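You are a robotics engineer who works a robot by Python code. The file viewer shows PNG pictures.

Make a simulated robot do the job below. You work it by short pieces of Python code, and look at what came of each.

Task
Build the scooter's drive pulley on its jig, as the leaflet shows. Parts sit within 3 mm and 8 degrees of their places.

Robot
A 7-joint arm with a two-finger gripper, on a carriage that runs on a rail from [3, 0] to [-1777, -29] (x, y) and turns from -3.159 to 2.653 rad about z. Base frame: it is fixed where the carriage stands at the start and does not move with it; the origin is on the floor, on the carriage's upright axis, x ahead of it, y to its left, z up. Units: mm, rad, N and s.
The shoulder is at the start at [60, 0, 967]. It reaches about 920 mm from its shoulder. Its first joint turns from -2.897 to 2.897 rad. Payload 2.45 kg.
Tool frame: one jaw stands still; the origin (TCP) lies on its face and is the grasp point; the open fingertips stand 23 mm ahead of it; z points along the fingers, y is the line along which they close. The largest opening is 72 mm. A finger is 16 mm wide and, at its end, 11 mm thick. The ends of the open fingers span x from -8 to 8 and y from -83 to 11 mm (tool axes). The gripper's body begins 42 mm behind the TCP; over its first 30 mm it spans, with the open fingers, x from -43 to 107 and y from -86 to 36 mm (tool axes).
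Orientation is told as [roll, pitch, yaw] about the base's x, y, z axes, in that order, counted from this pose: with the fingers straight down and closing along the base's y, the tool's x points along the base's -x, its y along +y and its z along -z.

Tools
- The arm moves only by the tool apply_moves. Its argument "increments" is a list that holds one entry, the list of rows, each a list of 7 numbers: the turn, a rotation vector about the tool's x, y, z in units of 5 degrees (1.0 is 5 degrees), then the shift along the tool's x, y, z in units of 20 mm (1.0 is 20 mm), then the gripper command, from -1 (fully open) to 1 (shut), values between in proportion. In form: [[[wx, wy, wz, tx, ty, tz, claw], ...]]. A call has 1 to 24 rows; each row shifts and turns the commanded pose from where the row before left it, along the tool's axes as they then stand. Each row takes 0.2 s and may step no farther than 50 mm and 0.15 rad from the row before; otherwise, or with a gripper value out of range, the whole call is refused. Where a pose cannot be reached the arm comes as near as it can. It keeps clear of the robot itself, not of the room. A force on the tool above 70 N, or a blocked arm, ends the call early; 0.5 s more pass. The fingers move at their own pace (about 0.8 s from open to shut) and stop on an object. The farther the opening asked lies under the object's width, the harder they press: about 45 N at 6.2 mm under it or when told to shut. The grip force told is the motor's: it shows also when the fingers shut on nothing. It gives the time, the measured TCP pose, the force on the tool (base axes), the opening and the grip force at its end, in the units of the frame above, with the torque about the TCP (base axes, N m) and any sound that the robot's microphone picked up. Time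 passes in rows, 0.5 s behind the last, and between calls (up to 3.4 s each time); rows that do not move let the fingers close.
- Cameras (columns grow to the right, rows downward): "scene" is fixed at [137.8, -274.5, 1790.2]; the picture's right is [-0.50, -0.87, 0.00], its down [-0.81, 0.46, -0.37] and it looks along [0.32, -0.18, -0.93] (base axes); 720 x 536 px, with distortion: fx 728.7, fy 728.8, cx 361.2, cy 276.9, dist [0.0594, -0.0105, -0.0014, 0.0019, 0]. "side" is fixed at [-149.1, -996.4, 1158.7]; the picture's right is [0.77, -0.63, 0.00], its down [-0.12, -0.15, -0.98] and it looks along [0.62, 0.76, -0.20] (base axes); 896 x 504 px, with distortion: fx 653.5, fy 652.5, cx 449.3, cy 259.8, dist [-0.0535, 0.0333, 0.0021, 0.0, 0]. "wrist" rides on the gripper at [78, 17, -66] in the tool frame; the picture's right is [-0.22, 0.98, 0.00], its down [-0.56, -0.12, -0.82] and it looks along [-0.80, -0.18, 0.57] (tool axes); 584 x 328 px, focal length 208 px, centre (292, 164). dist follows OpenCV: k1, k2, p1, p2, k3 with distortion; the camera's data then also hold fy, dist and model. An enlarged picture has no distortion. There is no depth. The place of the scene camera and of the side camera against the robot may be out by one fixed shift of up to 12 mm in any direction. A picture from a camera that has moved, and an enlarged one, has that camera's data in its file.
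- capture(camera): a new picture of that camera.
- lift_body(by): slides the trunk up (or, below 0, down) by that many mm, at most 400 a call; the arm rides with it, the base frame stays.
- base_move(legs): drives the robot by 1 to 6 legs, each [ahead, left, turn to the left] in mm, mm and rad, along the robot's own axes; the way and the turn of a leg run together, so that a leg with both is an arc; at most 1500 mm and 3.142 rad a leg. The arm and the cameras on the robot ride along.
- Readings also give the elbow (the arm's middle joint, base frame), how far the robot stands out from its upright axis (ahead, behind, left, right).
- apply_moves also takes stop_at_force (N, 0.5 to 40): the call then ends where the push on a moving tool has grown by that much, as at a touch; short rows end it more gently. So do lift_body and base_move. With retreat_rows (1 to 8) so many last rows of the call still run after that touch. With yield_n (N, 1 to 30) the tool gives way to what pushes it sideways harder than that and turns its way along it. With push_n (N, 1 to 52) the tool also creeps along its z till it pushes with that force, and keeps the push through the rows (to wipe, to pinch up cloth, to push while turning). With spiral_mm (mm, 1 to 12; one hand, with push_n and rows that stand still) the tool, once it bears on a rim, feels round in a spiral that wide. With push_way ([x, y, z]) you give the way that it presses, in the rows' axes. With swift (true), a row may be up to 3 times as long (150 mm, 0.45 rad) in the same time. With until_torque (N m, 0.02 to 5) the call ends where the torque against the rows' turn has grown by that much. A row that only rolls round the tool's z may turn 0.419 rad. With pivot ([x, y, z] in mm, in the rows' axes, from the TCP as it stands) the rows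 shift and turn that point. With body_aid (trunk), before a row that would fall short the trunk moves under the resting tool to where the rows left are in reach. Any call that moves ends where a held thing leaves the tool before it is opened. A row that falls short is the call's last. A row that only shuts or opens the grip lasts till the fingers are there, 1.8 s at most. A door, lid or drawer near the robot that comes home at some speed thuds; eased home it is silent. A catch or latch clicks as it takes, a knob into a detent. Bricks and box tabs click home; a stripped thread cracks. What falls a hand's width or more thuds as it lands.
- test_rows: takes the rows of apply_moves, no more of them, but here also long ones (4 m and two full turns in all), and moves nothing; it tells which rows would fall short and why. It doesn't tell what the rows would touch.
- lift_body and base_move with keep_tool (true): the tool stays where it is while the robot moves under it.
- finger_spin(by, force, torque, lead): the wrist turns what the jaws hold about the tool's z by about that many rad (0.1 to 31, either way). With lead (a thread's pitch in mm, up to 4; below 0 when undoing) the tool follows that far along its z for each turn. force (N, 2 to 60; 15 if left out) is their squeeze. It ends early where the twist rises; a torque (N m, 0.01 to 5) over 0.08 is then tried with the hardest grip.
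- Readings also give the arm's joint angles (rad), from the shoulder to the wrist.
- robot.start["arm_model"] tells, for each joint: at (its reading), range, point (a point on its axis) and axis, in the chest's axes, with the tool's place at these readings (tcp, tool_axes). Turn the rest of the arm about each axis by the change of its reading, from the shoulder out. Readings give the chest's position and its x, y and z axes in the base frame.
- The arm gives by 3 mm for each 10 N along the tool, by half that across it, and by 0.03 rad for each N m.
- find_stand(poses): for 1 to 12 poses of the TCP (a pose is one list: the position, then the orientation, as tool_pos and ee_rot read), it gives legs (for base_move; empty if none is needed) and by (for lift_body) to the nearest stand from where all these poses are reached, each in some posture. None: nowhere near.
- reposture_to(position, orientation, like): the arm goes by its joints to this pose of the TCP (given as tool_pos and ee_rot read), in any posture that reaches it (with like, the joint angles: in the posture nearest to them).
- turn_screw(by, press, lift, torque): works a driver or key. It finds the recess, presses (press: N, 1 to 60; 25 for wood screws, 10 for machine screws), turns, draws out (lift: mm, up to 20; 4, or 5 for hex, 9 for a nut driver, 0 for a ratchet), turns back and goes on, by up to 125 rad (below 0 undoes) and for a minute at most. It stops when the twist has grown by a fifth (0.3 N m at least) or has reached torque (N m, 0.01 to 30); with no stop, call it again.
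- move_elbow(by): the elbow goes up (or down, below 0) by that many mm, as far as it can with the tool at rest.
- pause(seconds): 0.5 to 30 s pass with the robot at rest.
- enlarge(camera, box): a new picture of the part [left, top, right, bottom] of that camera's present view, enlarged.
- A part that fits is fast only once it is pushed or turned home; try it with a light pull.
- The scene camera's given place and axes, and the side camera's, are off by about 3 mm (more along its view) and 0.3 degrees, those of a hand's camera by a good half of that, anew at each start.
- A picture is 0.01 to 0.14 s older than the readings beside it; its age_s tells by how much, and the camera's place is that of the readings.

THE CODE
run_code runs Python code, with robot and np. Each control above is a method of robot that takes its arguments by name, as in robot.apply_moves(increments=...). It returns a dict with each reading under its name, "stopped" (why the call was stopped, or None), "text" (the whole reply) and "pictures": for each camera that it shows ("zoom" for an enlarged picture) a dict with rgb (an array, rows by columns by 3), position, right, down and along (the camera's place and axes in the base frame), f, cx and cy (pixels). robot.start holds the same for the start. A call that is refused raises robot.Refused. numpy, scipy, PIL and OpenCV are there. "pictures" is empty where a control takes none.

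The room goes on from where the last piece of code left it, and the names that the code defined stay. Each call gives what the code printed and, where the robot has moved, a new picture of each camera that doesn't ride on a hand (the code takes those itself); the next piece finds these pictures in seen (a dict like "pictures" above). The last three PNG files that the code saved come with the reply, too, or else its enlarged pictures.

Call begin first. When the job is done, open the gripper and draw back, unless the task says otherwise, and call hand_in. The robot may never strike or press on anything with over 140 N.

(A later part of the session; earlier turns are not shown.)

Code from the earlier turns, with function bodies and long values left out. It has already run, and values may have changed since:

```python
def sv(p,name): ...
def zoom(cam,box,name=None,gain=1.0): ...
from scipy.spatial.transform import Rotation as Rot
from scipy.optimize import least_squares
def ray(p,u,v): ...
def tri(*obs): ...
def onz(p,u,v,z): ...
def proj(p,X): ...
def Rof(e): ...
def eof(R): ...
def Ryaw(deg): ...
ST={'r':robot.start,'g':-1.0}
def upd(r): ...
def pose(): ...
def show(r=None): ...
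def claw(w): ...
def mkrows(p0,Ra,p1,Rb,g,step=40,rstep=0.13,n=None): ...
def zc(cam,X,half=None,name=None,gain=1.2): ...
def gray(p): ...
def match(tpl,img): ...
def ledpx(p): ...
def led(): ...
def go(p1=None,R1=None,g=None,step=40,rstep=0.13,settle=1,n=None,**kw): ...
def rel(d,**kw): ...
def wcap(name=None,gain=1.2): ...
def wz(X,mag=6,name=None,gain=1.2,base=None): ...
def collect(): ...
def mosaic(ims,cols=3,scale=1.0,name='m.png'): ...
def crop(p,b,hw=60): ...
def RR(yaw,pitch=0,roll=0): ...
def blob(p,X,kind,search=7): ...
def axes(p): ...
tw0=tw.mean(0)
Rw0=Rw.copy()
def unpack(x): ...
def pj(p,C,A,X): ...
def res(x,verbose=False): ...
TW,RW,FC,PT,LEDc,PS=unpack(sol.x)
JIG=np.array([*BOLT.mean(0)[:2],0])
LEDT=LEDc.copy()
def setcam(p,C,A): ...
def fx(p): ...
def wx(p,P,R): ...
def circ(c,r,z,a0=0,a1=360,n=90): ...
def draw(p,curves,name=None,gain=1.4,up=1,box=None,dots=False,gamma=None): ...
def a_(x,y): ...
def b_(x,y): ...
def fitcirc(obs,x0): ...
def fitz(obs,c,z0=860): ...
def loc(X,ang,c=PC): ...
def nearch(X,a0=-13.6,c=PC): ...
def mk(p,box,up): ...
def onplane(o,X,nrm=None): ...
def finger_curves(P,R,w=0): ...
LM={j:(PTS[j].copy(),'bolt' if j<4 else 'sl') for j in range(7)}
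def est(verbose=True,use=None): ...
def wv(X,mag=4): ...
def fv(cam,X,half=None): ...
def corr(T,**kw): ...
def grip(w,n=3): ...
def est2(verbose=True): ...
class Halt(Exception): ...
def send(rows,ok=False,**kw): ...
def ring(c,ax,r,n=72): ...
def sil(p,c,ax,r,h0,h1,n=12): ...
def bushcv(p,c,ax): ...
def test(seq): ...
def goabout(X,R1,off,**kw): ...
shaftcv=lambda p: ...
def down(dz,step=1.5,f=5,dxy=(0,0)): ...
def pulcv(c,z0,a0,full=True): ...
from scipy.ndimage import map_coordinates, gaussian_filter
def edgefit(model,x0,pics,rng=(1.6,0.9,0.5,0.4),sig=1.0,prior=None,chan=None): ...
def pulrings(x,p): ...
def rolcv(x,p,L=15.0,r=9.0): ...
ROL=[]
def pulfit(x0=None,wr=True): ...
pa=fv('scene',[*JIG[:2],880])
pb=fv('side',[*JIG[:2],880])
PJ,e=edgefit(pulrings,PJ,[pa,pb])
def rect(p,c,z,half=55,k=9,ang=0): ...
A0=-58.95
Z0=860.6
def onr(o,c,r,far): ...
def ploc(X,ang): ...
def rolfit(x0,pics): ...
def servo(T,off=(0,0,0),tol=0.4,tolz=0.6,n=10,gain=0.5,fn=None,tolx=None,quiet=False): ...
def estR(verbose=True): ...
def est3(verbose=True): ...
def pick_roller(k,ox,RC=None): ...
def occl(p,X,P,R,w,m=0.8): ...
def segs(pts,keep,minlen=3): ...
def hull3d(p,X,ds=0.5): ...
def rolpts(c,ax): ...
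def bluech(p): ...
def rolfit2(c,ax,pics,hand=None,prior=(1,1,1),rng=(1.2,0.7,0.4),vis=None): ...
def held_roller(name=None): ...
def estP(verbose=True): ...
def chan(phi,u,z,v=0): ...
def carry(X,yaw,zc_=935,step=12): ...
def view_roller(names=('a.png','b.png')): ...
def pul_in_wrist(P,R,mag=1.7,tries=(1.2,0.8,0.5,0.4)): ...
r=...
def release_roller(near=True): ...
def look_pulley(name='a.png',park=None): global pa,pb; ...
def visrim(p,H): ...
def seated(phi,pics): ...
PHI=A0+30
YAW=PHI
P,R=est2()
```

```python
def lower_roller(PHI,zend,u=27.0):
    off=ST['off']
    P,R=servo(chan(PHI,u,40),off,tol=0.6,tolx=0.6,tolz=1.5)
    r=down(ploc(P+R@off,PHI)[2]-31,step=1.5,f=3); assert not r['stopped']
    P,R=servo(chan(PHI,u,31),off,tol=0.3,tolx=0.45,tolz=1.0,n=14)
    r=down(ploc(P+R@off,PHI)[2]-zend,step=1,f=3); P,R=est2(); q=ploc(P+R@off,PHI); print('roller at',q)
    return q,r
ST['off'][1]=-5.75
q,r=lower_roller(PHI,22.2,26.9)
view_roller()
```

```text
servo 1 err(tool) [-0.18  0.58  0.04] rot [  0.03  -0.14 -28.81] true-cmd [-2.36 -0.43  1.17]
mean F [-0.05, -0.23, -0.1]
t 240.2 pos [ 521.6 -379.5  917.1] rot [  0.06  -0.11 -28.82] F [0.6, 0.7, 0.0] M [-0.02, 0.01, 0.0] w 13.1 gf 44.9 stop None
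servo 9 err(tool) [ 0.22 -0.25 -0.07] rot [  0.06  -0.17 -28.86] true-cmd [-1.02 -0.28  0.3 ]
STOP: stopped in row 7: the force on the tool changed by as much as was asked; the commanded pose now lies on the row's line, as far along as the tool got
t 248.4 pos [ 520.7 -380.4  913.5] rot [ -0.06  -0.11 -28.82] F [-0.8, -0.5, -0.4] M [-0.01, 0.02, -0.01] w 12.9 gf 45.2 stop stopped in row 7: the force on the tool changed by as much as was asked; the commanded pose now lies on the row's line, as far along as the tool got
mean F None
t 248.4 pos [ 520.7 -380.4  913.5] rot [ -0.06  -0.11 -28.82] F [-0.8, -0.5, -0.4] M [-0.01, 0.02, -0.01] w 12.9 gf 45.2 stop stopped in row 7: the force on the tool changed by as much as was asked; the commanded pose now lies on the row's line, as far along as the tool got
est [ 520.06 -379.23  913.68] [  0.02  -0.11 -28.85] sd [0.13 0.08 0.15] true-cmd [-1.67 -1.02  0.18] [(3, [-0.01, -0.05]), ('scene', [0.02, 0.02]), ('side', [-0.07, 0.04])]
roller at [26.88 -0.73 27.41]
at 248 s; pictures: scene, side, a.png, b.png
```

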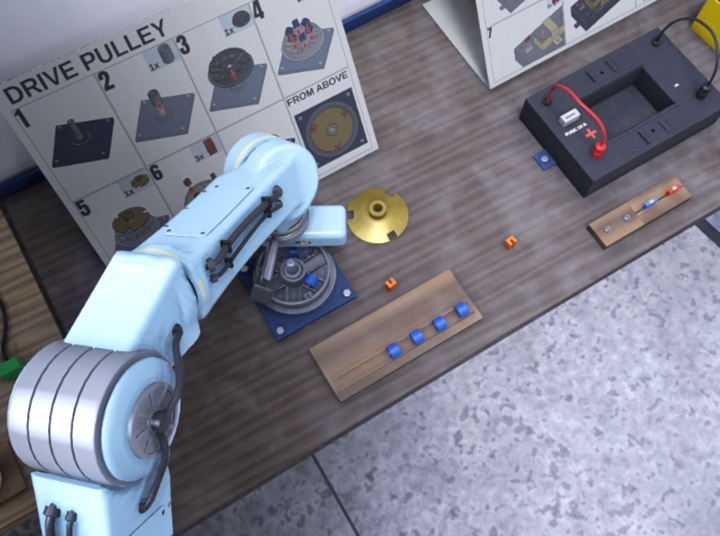

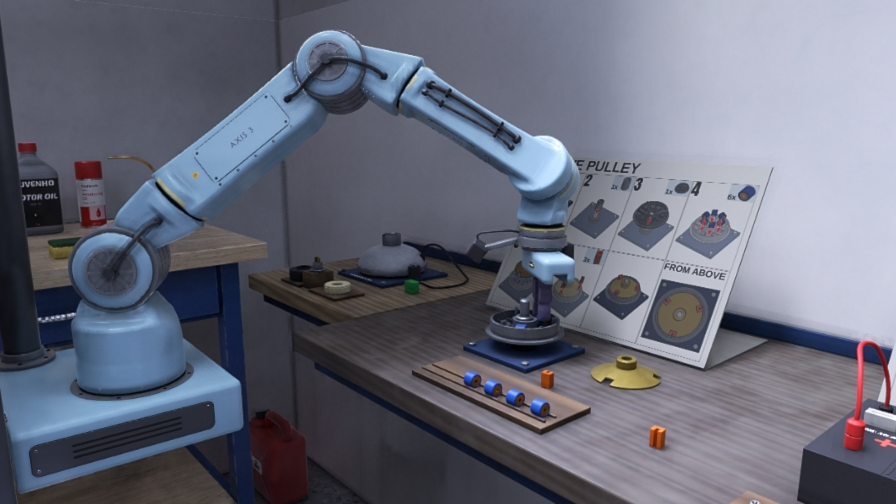

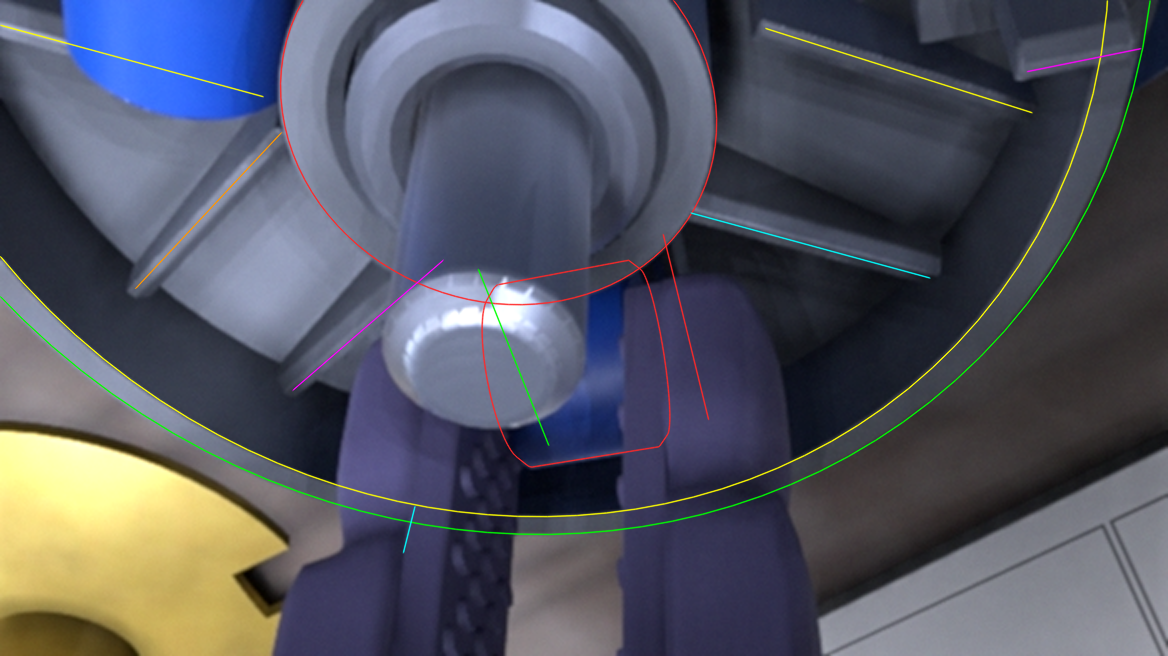

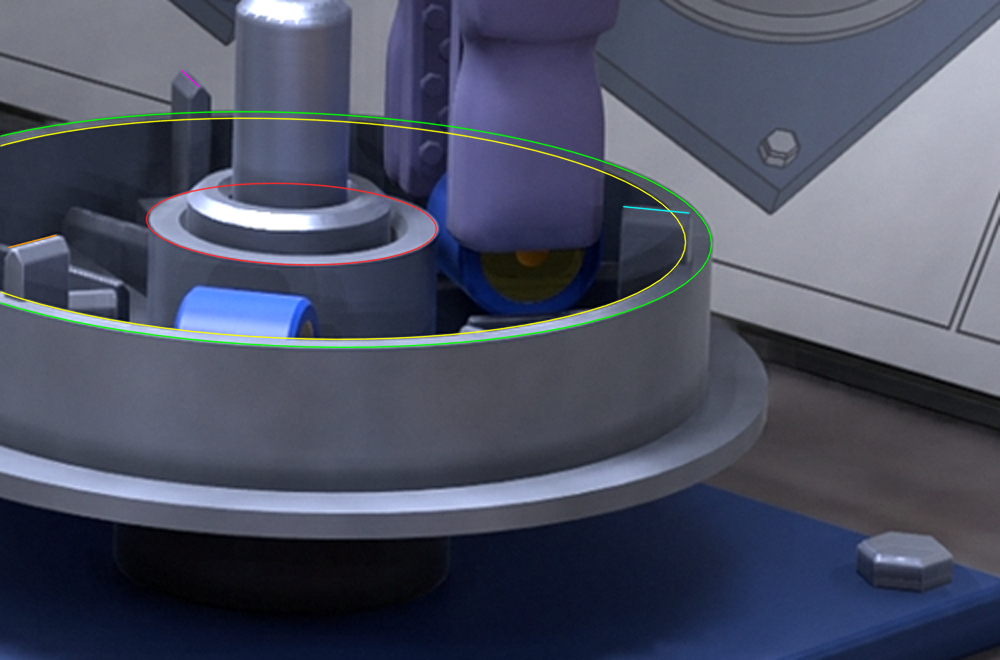

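```python
def lower_more(PHI,zend,u=27.0,tries=4):
    off=ST['off']
    for t in range(tries):
        P,R=servo(chan(PHI,u,29.2),off,tol=0.25,tolx=0.5,tolz=0.8,n=14)
        r=down(ploc(P+R@off,PHI)[2]-zend,step=0.7,f=3); P,R=est2(); q=ploc(P+R@off,PHI); print('roller at',q)
        if not r['stopped'] or q[2]<zend+1.2: break
    return q,r
q,r=lower_more(PHI,22.2,26.9,tries=2)
view_roller()
```

```text
servo 9 err(tool) [ 0.46  0.02 -0.13] rot [ -0.01  -0.12 -28.8 ] true-cmd [-1.4   0.4  -0.09]
mean F [0.24, -0.12, -0.13]
t 257.3 pos [ 521.6 -380.2  908.4] rot [  0.06  -0.11 -28.82] F [0.0, 0.0, 0.3] M [0.0, -0.01, 0.01] w 12.6 gf 45.0 stop None
est [ 521.32 -380.16  908.4 ] [  0.04  -0.12 -28.82] sd [0.13 0.08 0.15] true-cmd [-0.89 -0.93 -0.15] [(3, [-0.05, -0.06]), ('scene', [0.05, -0.0]), ('side', [-0.06, 0.06])]
roller at [28.45 -0.92 22.13]
at 257 s; pictures: scene, side, a.png, b.png
```

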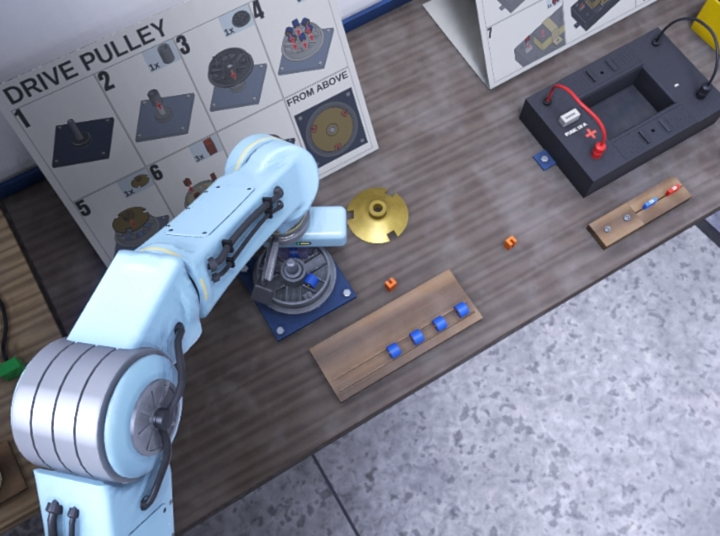

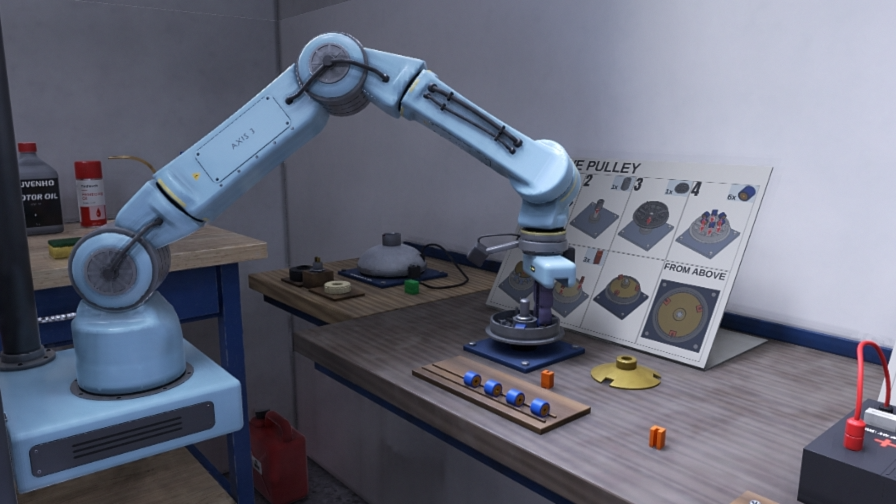

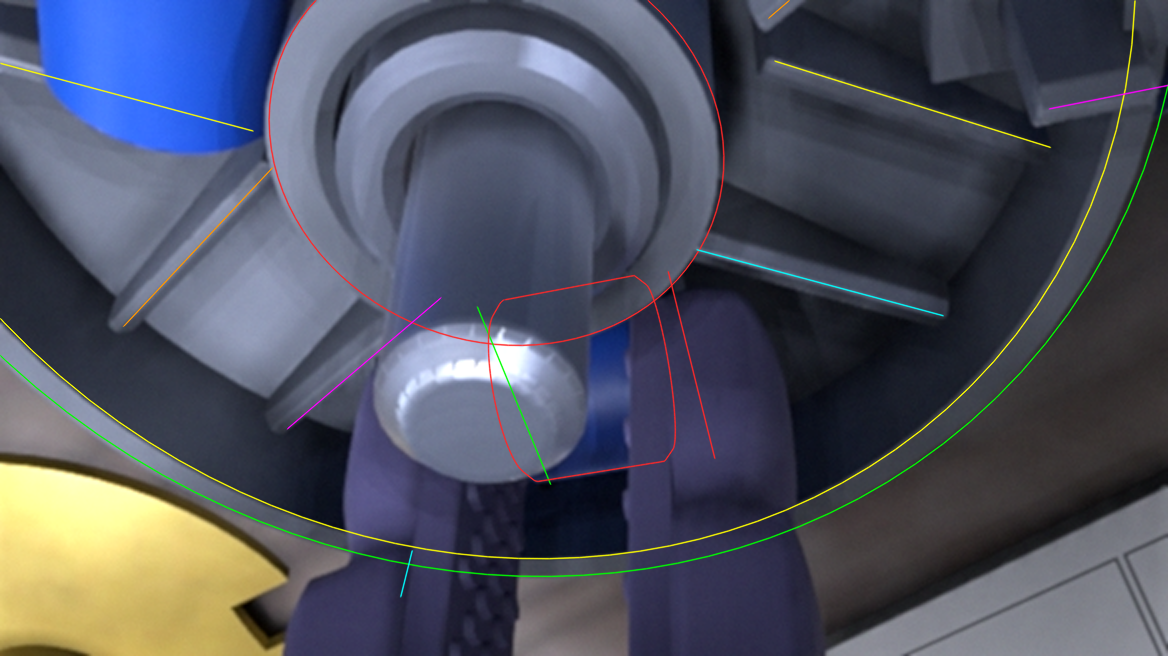

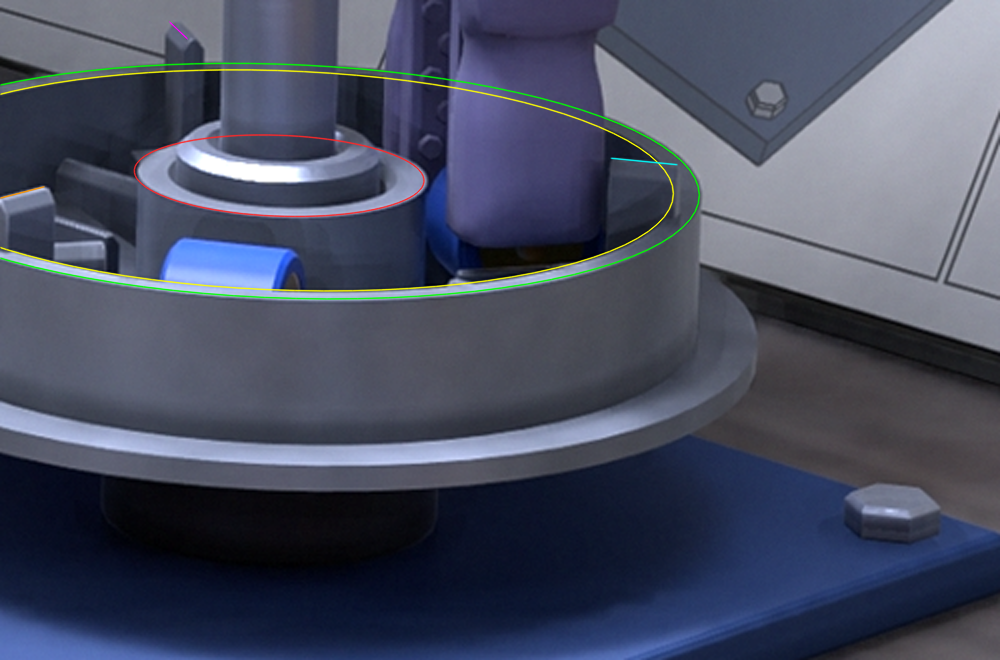

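```python
t=np.radians(PHI); U=np.array([np.cos(t),np.sin(t),0]); V=np.array([-U[1],U[0],0])
for i in range(4):
    P,R=est2(False); q=ploc(P+R@ST['off'],PHI); print(q)
    if q[0]<27.3: break
    rel(U*(26.9-q[0])*0.7+V*(-0.3-q[1])*0.4,settle=2)
release_roller(near=False)
rel([0,0,45],step=15); go([345,-245,975],0.9,step=30)
def polar(p,c,z,r0,r1,n=1440):
    a=np.radians(np.arange(n)*360/n); r=np.linspace(r0,r1,int((r1-r0)*4)); A,Rr=np.meshgrid(a,r)
    X=np.stack([c[0]+Rr*np.cos(A),c[1]+Rr*np.sin(A),np.full_like(A,z)],-1); q=proj(p,X.reshape(-1,3)).reshape(*A.shape,2)
    g=np.log(p['rgb'].astype(float).mean(2)+10); return map_coordinates(g,[q[...,1],q[...,0]],order=1,mode='nearest')
x=look_pulley()
```

```text
[28.45 -0.92 22.13]
[26.6  -0.77 22.1 ]
t 258.8 pos [ 519.7 -379.2  908.1] rot [  0.06  -0.23 -28.82] F [0.2, -0.1, 0.5] M [0.01, 0.0, 0.02] w 17.8 gf 0.1 stop None
pulley [ 495.85 -371.94  860.6 ] 0.061
at 264 s; pictures: scene, side, a.png
```

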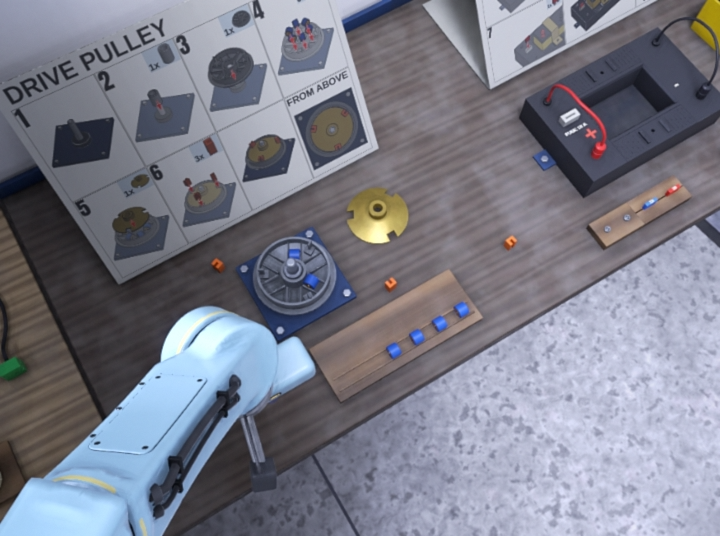

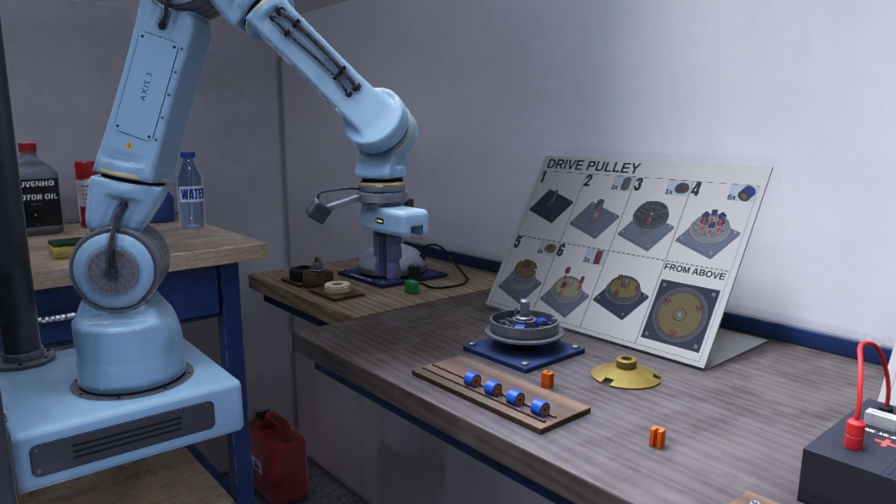

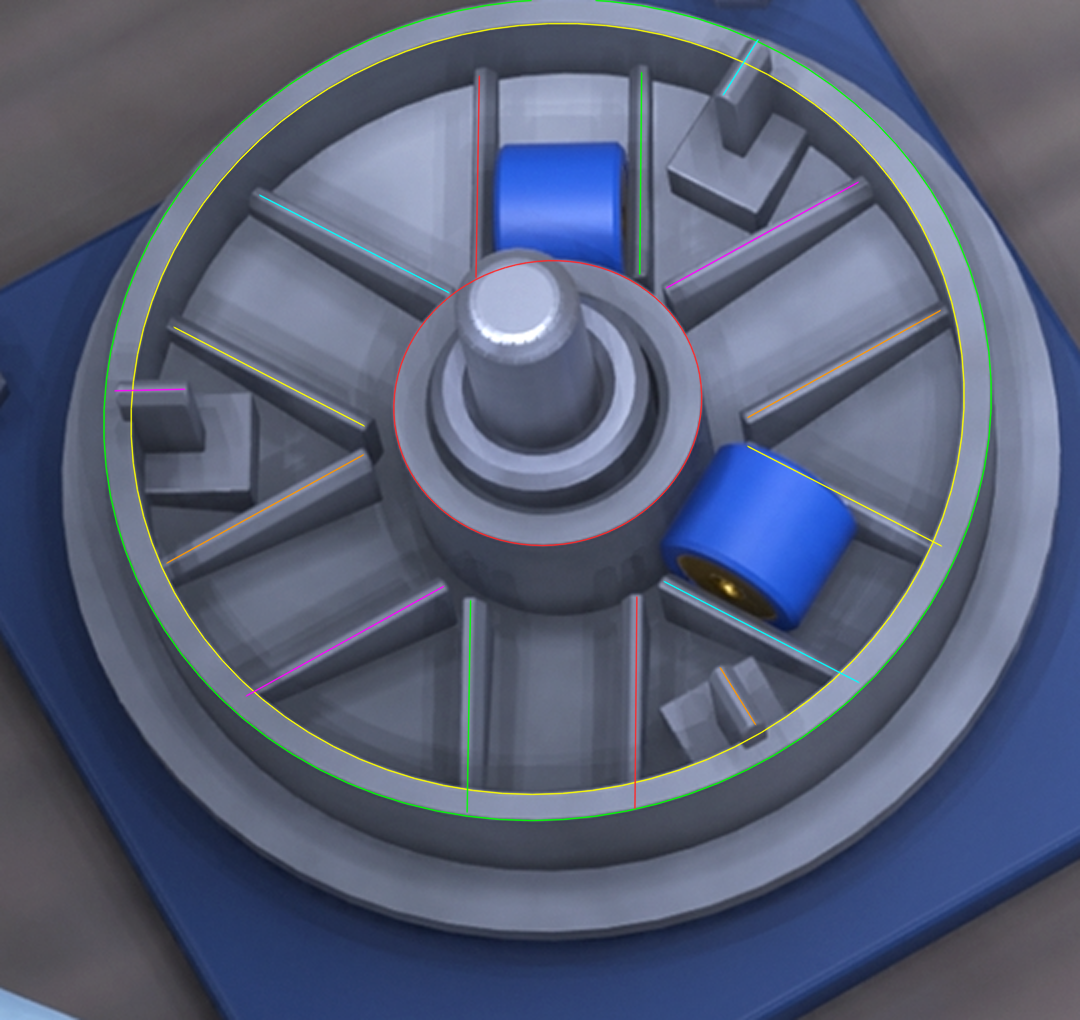

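```python
PJ=x.copy(); A0=-59.2; REFP=(polar(pa,PJ,Z0+19.3,37.5,43),polar(pa,PJ,Z0+35,40,46),A0)
def pul_angle(p,c):
    sc_=[]; 
    for ref,cur in ((REFP[0],polar(p,c,Z0+19.3,37.5,43)),(REFP[1],polar(p,c,Z0+35,40,46))):
        g0=np.clip(np.gradient(gaussian_filter(ref,1),axis=1),-.08,.08); g1=np.clip(np.gradient(gaussian_filter(cur,1),axis=1),-.08,.08)
        sc_.append(np.array([(np.roll(g0,s,1)*g1).sum() for s in range(-40,41)]))
    s=sc_[0]+sc_[1]; k=s.argmax(); d=0.5*(s[k-1]-s[k+1])/(s[k-1]-2*s[k]+s[k+1])
    return REFP[2]+(k-40+d)*0.25
def look_pulley(name='a.png'):
    global pa,pb,PJ,A0
    pa=fv('scene',[*JIG[:2],880]); pb=fv('side',[*JIG[:2],880])
    x,e=edgefit(pulrings,PJ,[pa,pb]); PJ=x; A0=pul_angle(pa,x); print('pulley',x,round(e,3),'angle',round(A0,2))
    draw(pa,pulcv(x,Z0-0.5,A0),name,1.1,2,box=[100,20,640,530])
print(seated(A0+30,[pa,pb]),seated(A0+270,[pa,pb]))
pick_roller(2,3.0)
ST['off'][1]=-5.9; ST['off']=held_roller('c.png')
PHI=A0+150; YAW=PHI-180
carry(chan(PHI,27.1,40),YAW,zc_=934); show()
P,R=est2(); print(ploc(P+R@ST['off'],PHI)); view_roller()
```

```text
(array([25.64, -0.71, 20.34]), 0.077) (array([26.13,  0.12, 20.21]), 0.046)
servo 1 err(tool) [ 0.28  0.34 -0.52] rot [ 0.05 -0.29  0.58] true-cmd [-1.13 -0.49 -2.34]
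mean F [-0.13, -0.17, 0.2]
t 270.6 pos [ 346.1 -430.   884.9] rot [ 0.06 -0.29  0.57] F [-0.2, 0.5, -0.6] M [-0.01, 0.01, -0.03] w 19.3 gf 0.0 stop None
servo 2 err(tool) [-0.03 -0.36 -0.03] rot [ 0.14 -0.3   0.59] true-cmd [-1.25 -0.17 -1.66]
t 273.0 pos [ 343.9 -428.6  883.1] rot [-0.06 -0.29  0.57] F [0.4, 0.1, 1.0] M [0.02, 0.01, 0.02] w 12.9 gf 44.6 stop None
off [ 2.78 -6.7  26.12]
t 274.3 pos [ 345.2 -427.9  891.7] rot [ 0.06 -0.29  0.57] F [-0.1, -0.5, 0.2] M [0.01, -0.03, 0.03] w 12.9 gf 45.4 stop None
roller in tool [ 2.59 -5.68 26.52] 0.122
t 281.4 pos [ 501.  -348.4  926.2] rot [  0.06   0.17 -89.38] F [0.2, 1.1, -0.6] M [0.04, -0.03, -0.01] w 12.9 gf 44.4 stop None
est [ 500.4  -347.52  925.91] [  0.1    0.09 -89.37] sd [0.28 0.21 0.5 ] true-cmd [-0.79 -0.17 -1.21] [(0, [-0.0, 0.01])]
[27.01  0.74 38.78]
at 281 s; pictures: scene, side, c.png, a.png, b.png
```

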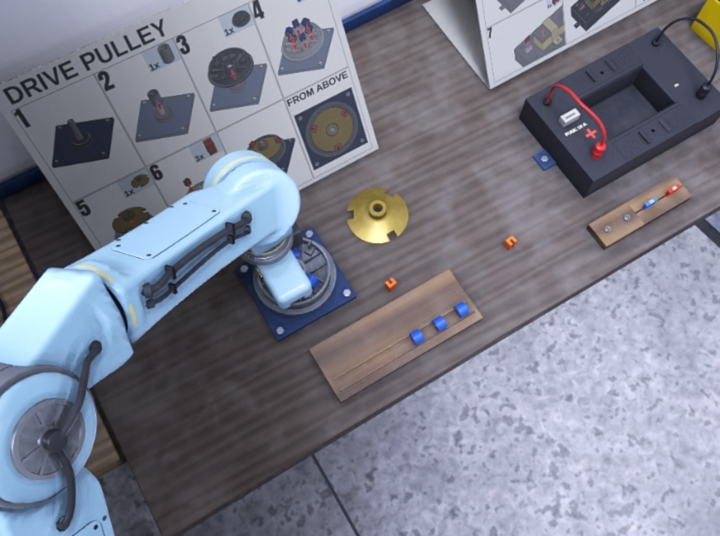

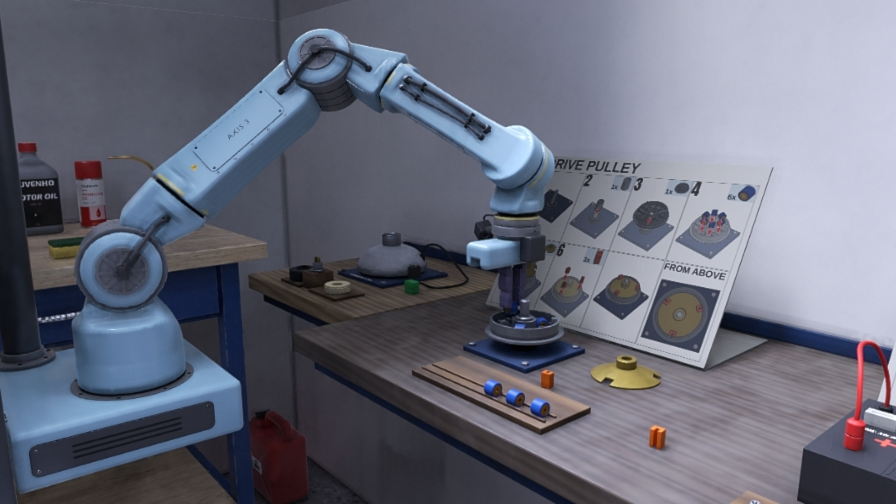

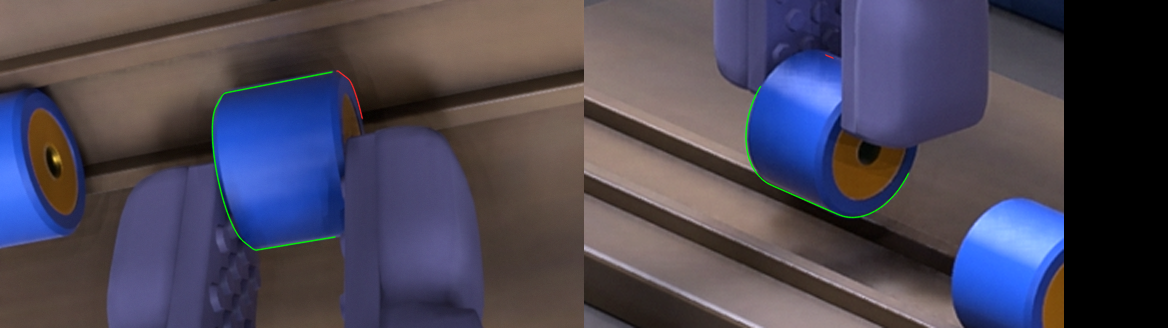

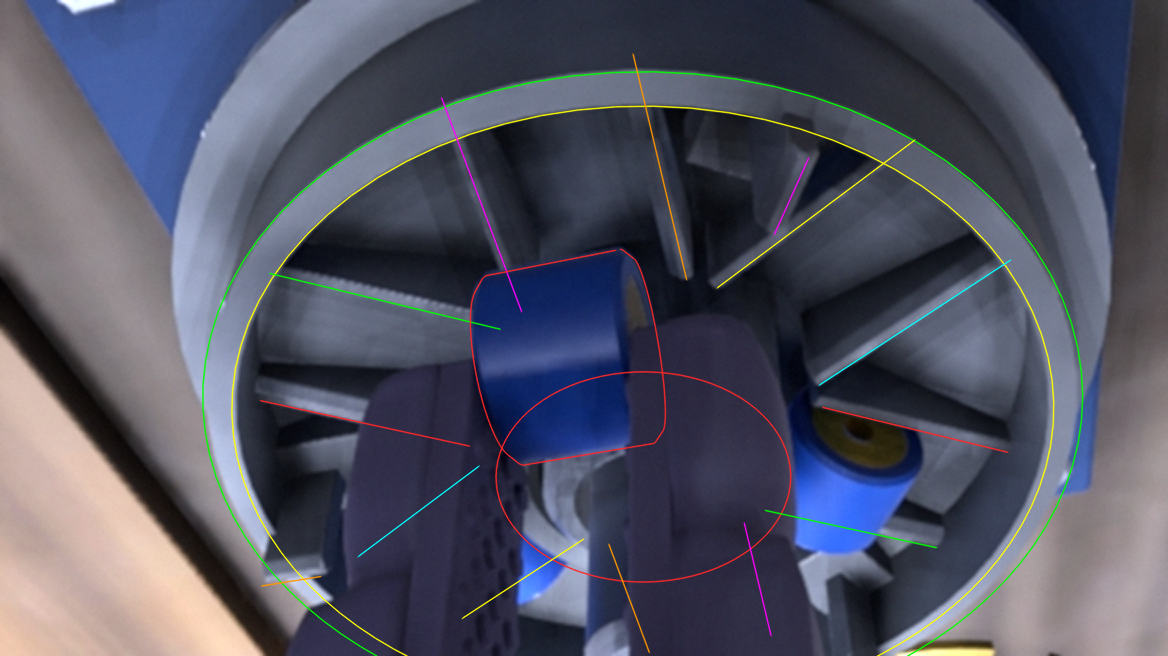

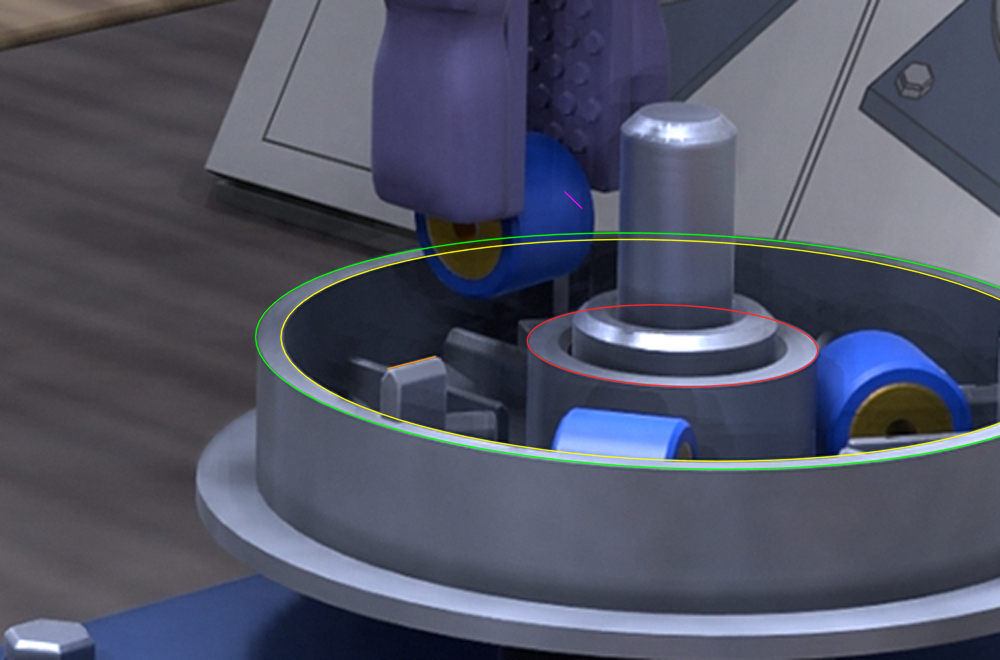

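```python
def est(verbose=True,use=None):
    Pr,Rr=pose(); w=wcap(); obs=[]; lo=[]
    for j,(X,kind) in LM.items():
        if use is not None and j not in use: continue
        if (X-w['position'])@w['along']<20 or np.linalg.norm(X-w['position'])>330: continue
        p=wz(X,base=w)
        if p is None: continue
        b=blob(wx(p,Pr,Rr),X,kind,search=4)
        if b: obs.append((j,X,kind,p,np.array(b[:2])))
    for cam in ('scene','side'):
        L=Pr+Rr@LEDT
        if (FC[cam][0]-L)@Rr[:,0]<0.12*np.linalg.norm(FC[cam][0]-L): continue
        p=fx(zc(cam,L)); l=ledpx(p)
        if l is not None and np.hypot(*(proj(p,L)[0]-l))<20: lo.append((cam,p,np.array(l)))
    def un(x): return Pr+x[:3],Rot.from_rotvec(x[3:]/1000).as_matrix()@Rr
    def f(x,det=None):
        P,R=un(x); r=[x[:3]/0.75,x[3:]/1.1,(P+R@tw0-w['position'])/0.75,1000*Rot.from_matrix(R@Rw0@axes(w).T).as_rotvec()/1.1]
        for j,X,kind,p,uv in obs:
            q,s=pj(p,P+R@TW,R@RW,X); r.append((q-uv)*s/(0.12 if kind=='bolt' else 0.35))
            if det is not None: det.append((j,((q-uv)*s).round(2).tolist()))
        for cam,p,uv in lo:
            q,s=pj(p,*FC[cam],P+R@LEDT); r.append((q-uv)*s/0.15)
            if det is not None: det.append((cam,((q-uv)*s).round(2).tolist()))
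        return np.concatenate(r)
    s=least_squares(f,np.zeros(6),loss='soft_l1',f_scale=2); P,R=un(s.x); det=[]; f(s.x,det)
    Cv=np.linalg.inv(s.jac.T@s.jac)[:3,:3]; ST['cov']=Cv; ST['seen']=[d[0] for d in det]
    if verbose: print('est',P,np.degrees(eof(R)),'sd',np.sqrt(np.diag(Cv)),'true-cmd',P-ST['P'],det)
    ST['E']=(P,R); ST['w']=w
    return P,R
def kal(P,Hm,z,sig):
    Cv=ST['cov']; K=Cv@Hm.T@np.linalg.inv(Hm@Cv@Hm.T+np.eye(len(z))*sig**2); ST['cov']=Cv-K@Hm@Cv; return P+K@z
def est4(verbose=True):
    P,R=est2(verbose)
    if 'side' in ST['seen'] or ST.get('off') is None: return P,R
    c=P+R@ST['off']; p=fv('side',c)
    try: c2,e,m=rolfit2(c,R[:,1],[p],(P,R,ST['r']['gripper_width']),vis=visrim,prior=(0.7,0.7,0.7))
    except Exception as ex: return P,R
    d=c-p['position']; d/=np.linalg.norm(d); e1=np.cross(d,[0,0,1]); e1/=np.linalg.norm(e1); Hm=np.array([e1,np.cross(e1,d)]); z=Hm@(c2-c)
    if e<0.2: P=kal(P,Hm,z,0.2)
    if verbose: print('side roller',z,round(e,3),'->',P,np.sqrt(np.diag(ST['cov'])))
    ST['E']=(P,R); return P,R
def lower_roller(PHI,zend,u=27.0,tries=3):
    off=ST['off']
    P,R=servo(chan(PHI,u,40),off,tol=0.7,tolx=0.6,tolz=1.5,fn=est4)
    r=down(ploc(P+R@off,PHI)[2]-30,step=1.5,f=3)
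    for t in range(tries):
        P,R=servo(chan(PHI,u,29.6),off,tol=0.3,tolx=0.5,tolz=0.9,n=14,fn=est4)
        r=down(ploc(P+R@off,PHI)[2]-zend,step=0.7,f=3); P,R=est4(); q=ploc(P+R@off,PHI); print('roller at',q)
        if not r['stopped'] or q[2]<zend+1.2: break
    return q,r
est4()
q,r=lower_roller(PHI,22.2,27.0)
view_roller()
```

```text
est [ 500.39 -347.52  925.91] [  0.1    0.09 -89.37] sd [0.28 0.21 0.5 ] true-cmd [-0.79 -0.17 -1.21] [(0, [-0.0, 0.01])]
side roller [-0.2   1.26] 0.089 -> [ 500.81 -347.12  926.89] [0.15 0.13 0.17]
servo 0 err(tool) [-0.41  0.32 -0.23] rot [  0.1    0.09 -89.37] true-cmd [-0.38  0.24 -0.22]
mean F [0.0, -0.36, -0.54]
t 283.4 pos [ 500.3 -347.   916.6] rot [  0.06   0.17 -89.38] F [0.2, -0.1, -0.5] M [0.0, 0.02, 0.02] w 12.9 gf 44.6 stop None
servo 1 err(tool) [-0.05  0.18 -0.34] rot [  0.07   0.09 -89.4 ] true-cmd [-1.29  0.23 -1.09]
mean F [1.18, 0.24, 0.23]
t 286.9 pos [ 499.4 -348.1  909.3] rot [  0.06   0.17 -89.38] F [0.8, 0.6, 0.2] M [0.02, -0.04, 0.0] w 12.9 gf 45.1 stop None
est [ 500.23 -347.41  909.06] [  0.13   0.12 -89.39] sd [0.31 0.23 0.5 ] true-cmd [-2.03  0.29 -1.35] [(0, [0.04, -0.02])]
numpy/_core/fromnumeric.py:3860: RuntimeWarning: Mean of empty slice.
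  return _methods._mean(a, axis=axis, dtype=dtype,
numpy/_core/_methods.py:144: RuntimeWarning: invalid value encountered in scalar divide
  ret = ret.dtype.type(ret / rcount)
side roller [0. 0.] nan -> [ 500.23 -347.41  909.06] [0.31 0.23 0.5 ]
roller at [27.13  0.89 21.93]
at 287 s; pictures: scene, side, a.png, b.png
```

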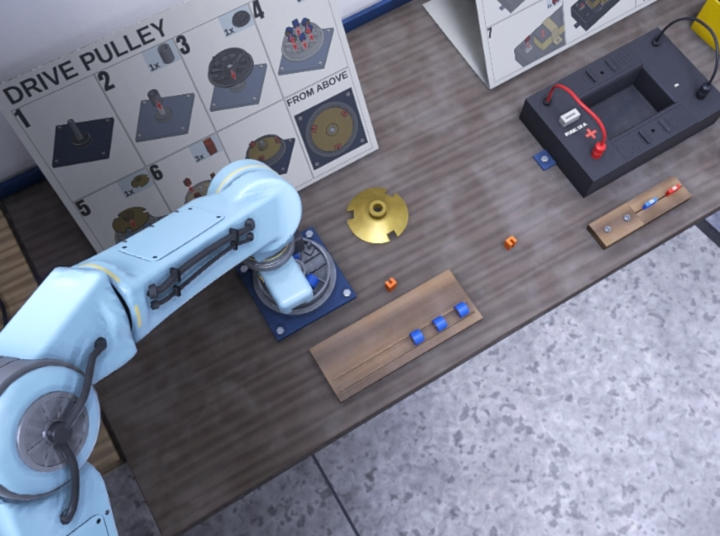

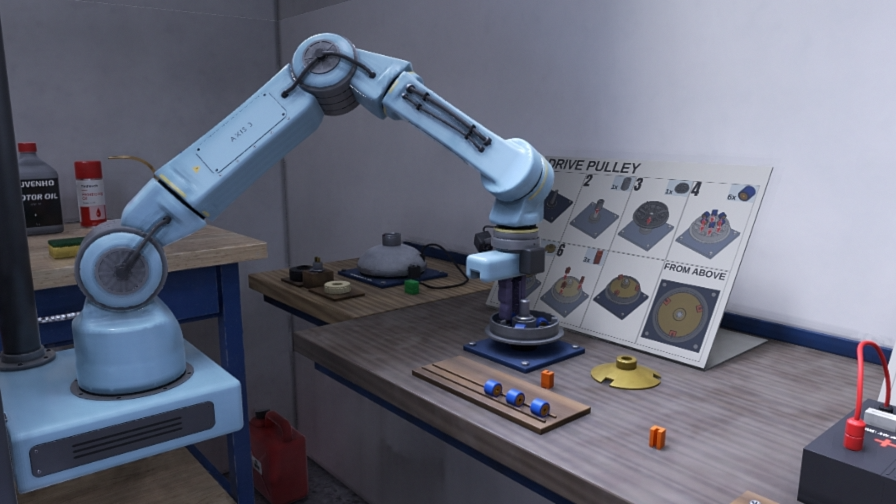

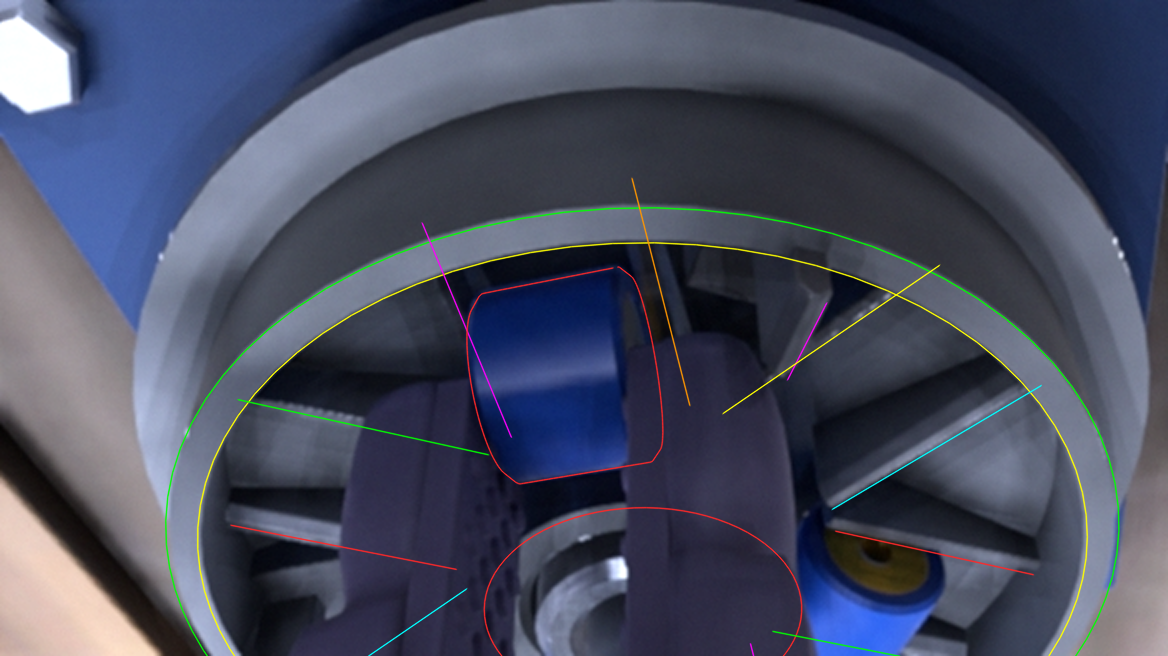

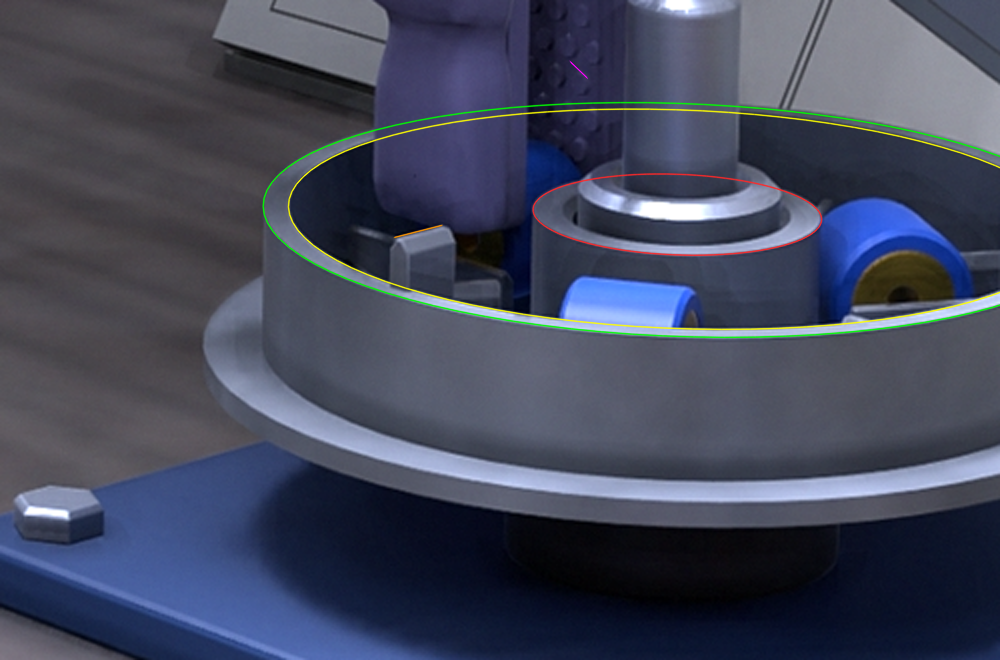

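```python
import warnings; warnings.filterwarnings('ignore')
release_roller(near=True)
rel([0,0,45],step=15); go([345,-245,975],0.9,step=30)
look_pulley('c.png')
print([seated(A0+a,[pa,pb]) for a in (30,150,270)])
def pick_roller(k,ox,oz=26.1):
    RC=ROL[k][:3].copy(); R=Ryaw(0.9)
    OFFR=np.array([ox,-8.0,oz]); T=RC-R@OFFR
    go([*T[:2],max(ST['P'][2],T[2]+45)],R,g=claw(19.5),step=30); go(T+[0,0,11],step=12,settle=2)
    P,R=servo(RC+[0,0,8],OFFR,tol=0.7,tolx=0.9,tolz=1.2,fn=est3)
    r=down((P+R@OFFR)[2]-RC[2],step=1.5,f=4); assert not r['stopped']
    OFFR[1]=-7.6
    P,R=servo(RC,OFFR,tol=0.45,tolx=0.6,tolz=0.3,fn=est3,n=14)
    send([[0,0,0,0,0,0,1]]*2); show(); P,R=est3(False)
    off=R.T@(RC-P); off[1]=-5.8; ST['off']=off; print('off',off)
    rel([0,0,8],step=2,settle=2); show()
pick_roller(3,3.3)
ST['off']=held_roller()
PHI=A0+210; YAW=PHI-180
carry(chan(PHI,27.1,41),YAW,zc_=912); show()
P,R=est4(); print(ploc(P+R@ST['off'],PHI)); view_roller()
```

```text
t 287.7 pos [ 499.4 -348.1  909.3] rot [  0.17   0.17 -89.38] F [1.4, -0.1, 0.0] M [0.02, -0.01, 0.01] w 17.5 gf 0.1 stop None
pulley [ 495.77 -371.77  860.6 ] 0.078 angle -58.31
[(array([25.62, -0.68, 20.32]), 0.081), (array([26.15,  0.8 , 20.39]), 0.079), (array([26.13,  0.12, 20.21]), 0.053)]
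servo 5 err(tool) [0.42 0.62 0.02] rot [ 0.26 -0.24  0.89] true-cmd [-0.92 -0.27 -0.7 ]
mean F [-0.08, 0.08, -0.41]
t 303.8 pos [ 346.1 -463.6  883.6] rot [ 0.23 -0.29  0.92] F [0.7, -0.3, -0.3] M [-0.03, -0.02, 0.01] w 19.3 gf 0.2 stop None
servo 3 err(tool) [-0.08  0.26  0.25] rot [ 0.28 -0.25  0.9 ] true-cmd [-0.85 -0.47 -0.48]
t 306.9 pos [ 344.8 -465.8  883.9] rot [ 0.23 -0.29  0.92] F [0.6, -0.2, 0.0] M [0.02, 0.0, 0.03] w 12.8 gf 44.7 stop None
off [ 3.2  -5.8  26.28]
t 308.2 pos [ 346.  -464.1  890.6] rot [ 0.23 -0.29  0.92] F [0.1, 0.1, 1.0] M [0.01, 0.01, 0.02] w 12.8 gf 44.9 stop None
roller in tool [ 2.53 -5.95 26.78] 0.127
t 313.9 pos [ 475.4 -355.   929.4] rot [  0.11  -0.29 -28.07] F [-0.7, 0.1, 0.0] M [-0.01, 0.04, 0.0] w 12.8 gf 44.4 stop None
est [ 474.99 -354.75  929.01] [  0.16  -0.22 -28.08] sd [0.09 0.11 0.14] true-cmd [-1.97  0.13  0.63] [(1, [0.01, -0.13]), ('scene', [-0.02, 0.04]), ('side', [-0.12, 0.06])]
[28.77  0.75 41.61]
at 314 s; pictures: scene, side, c.png, a.png, b.png
```

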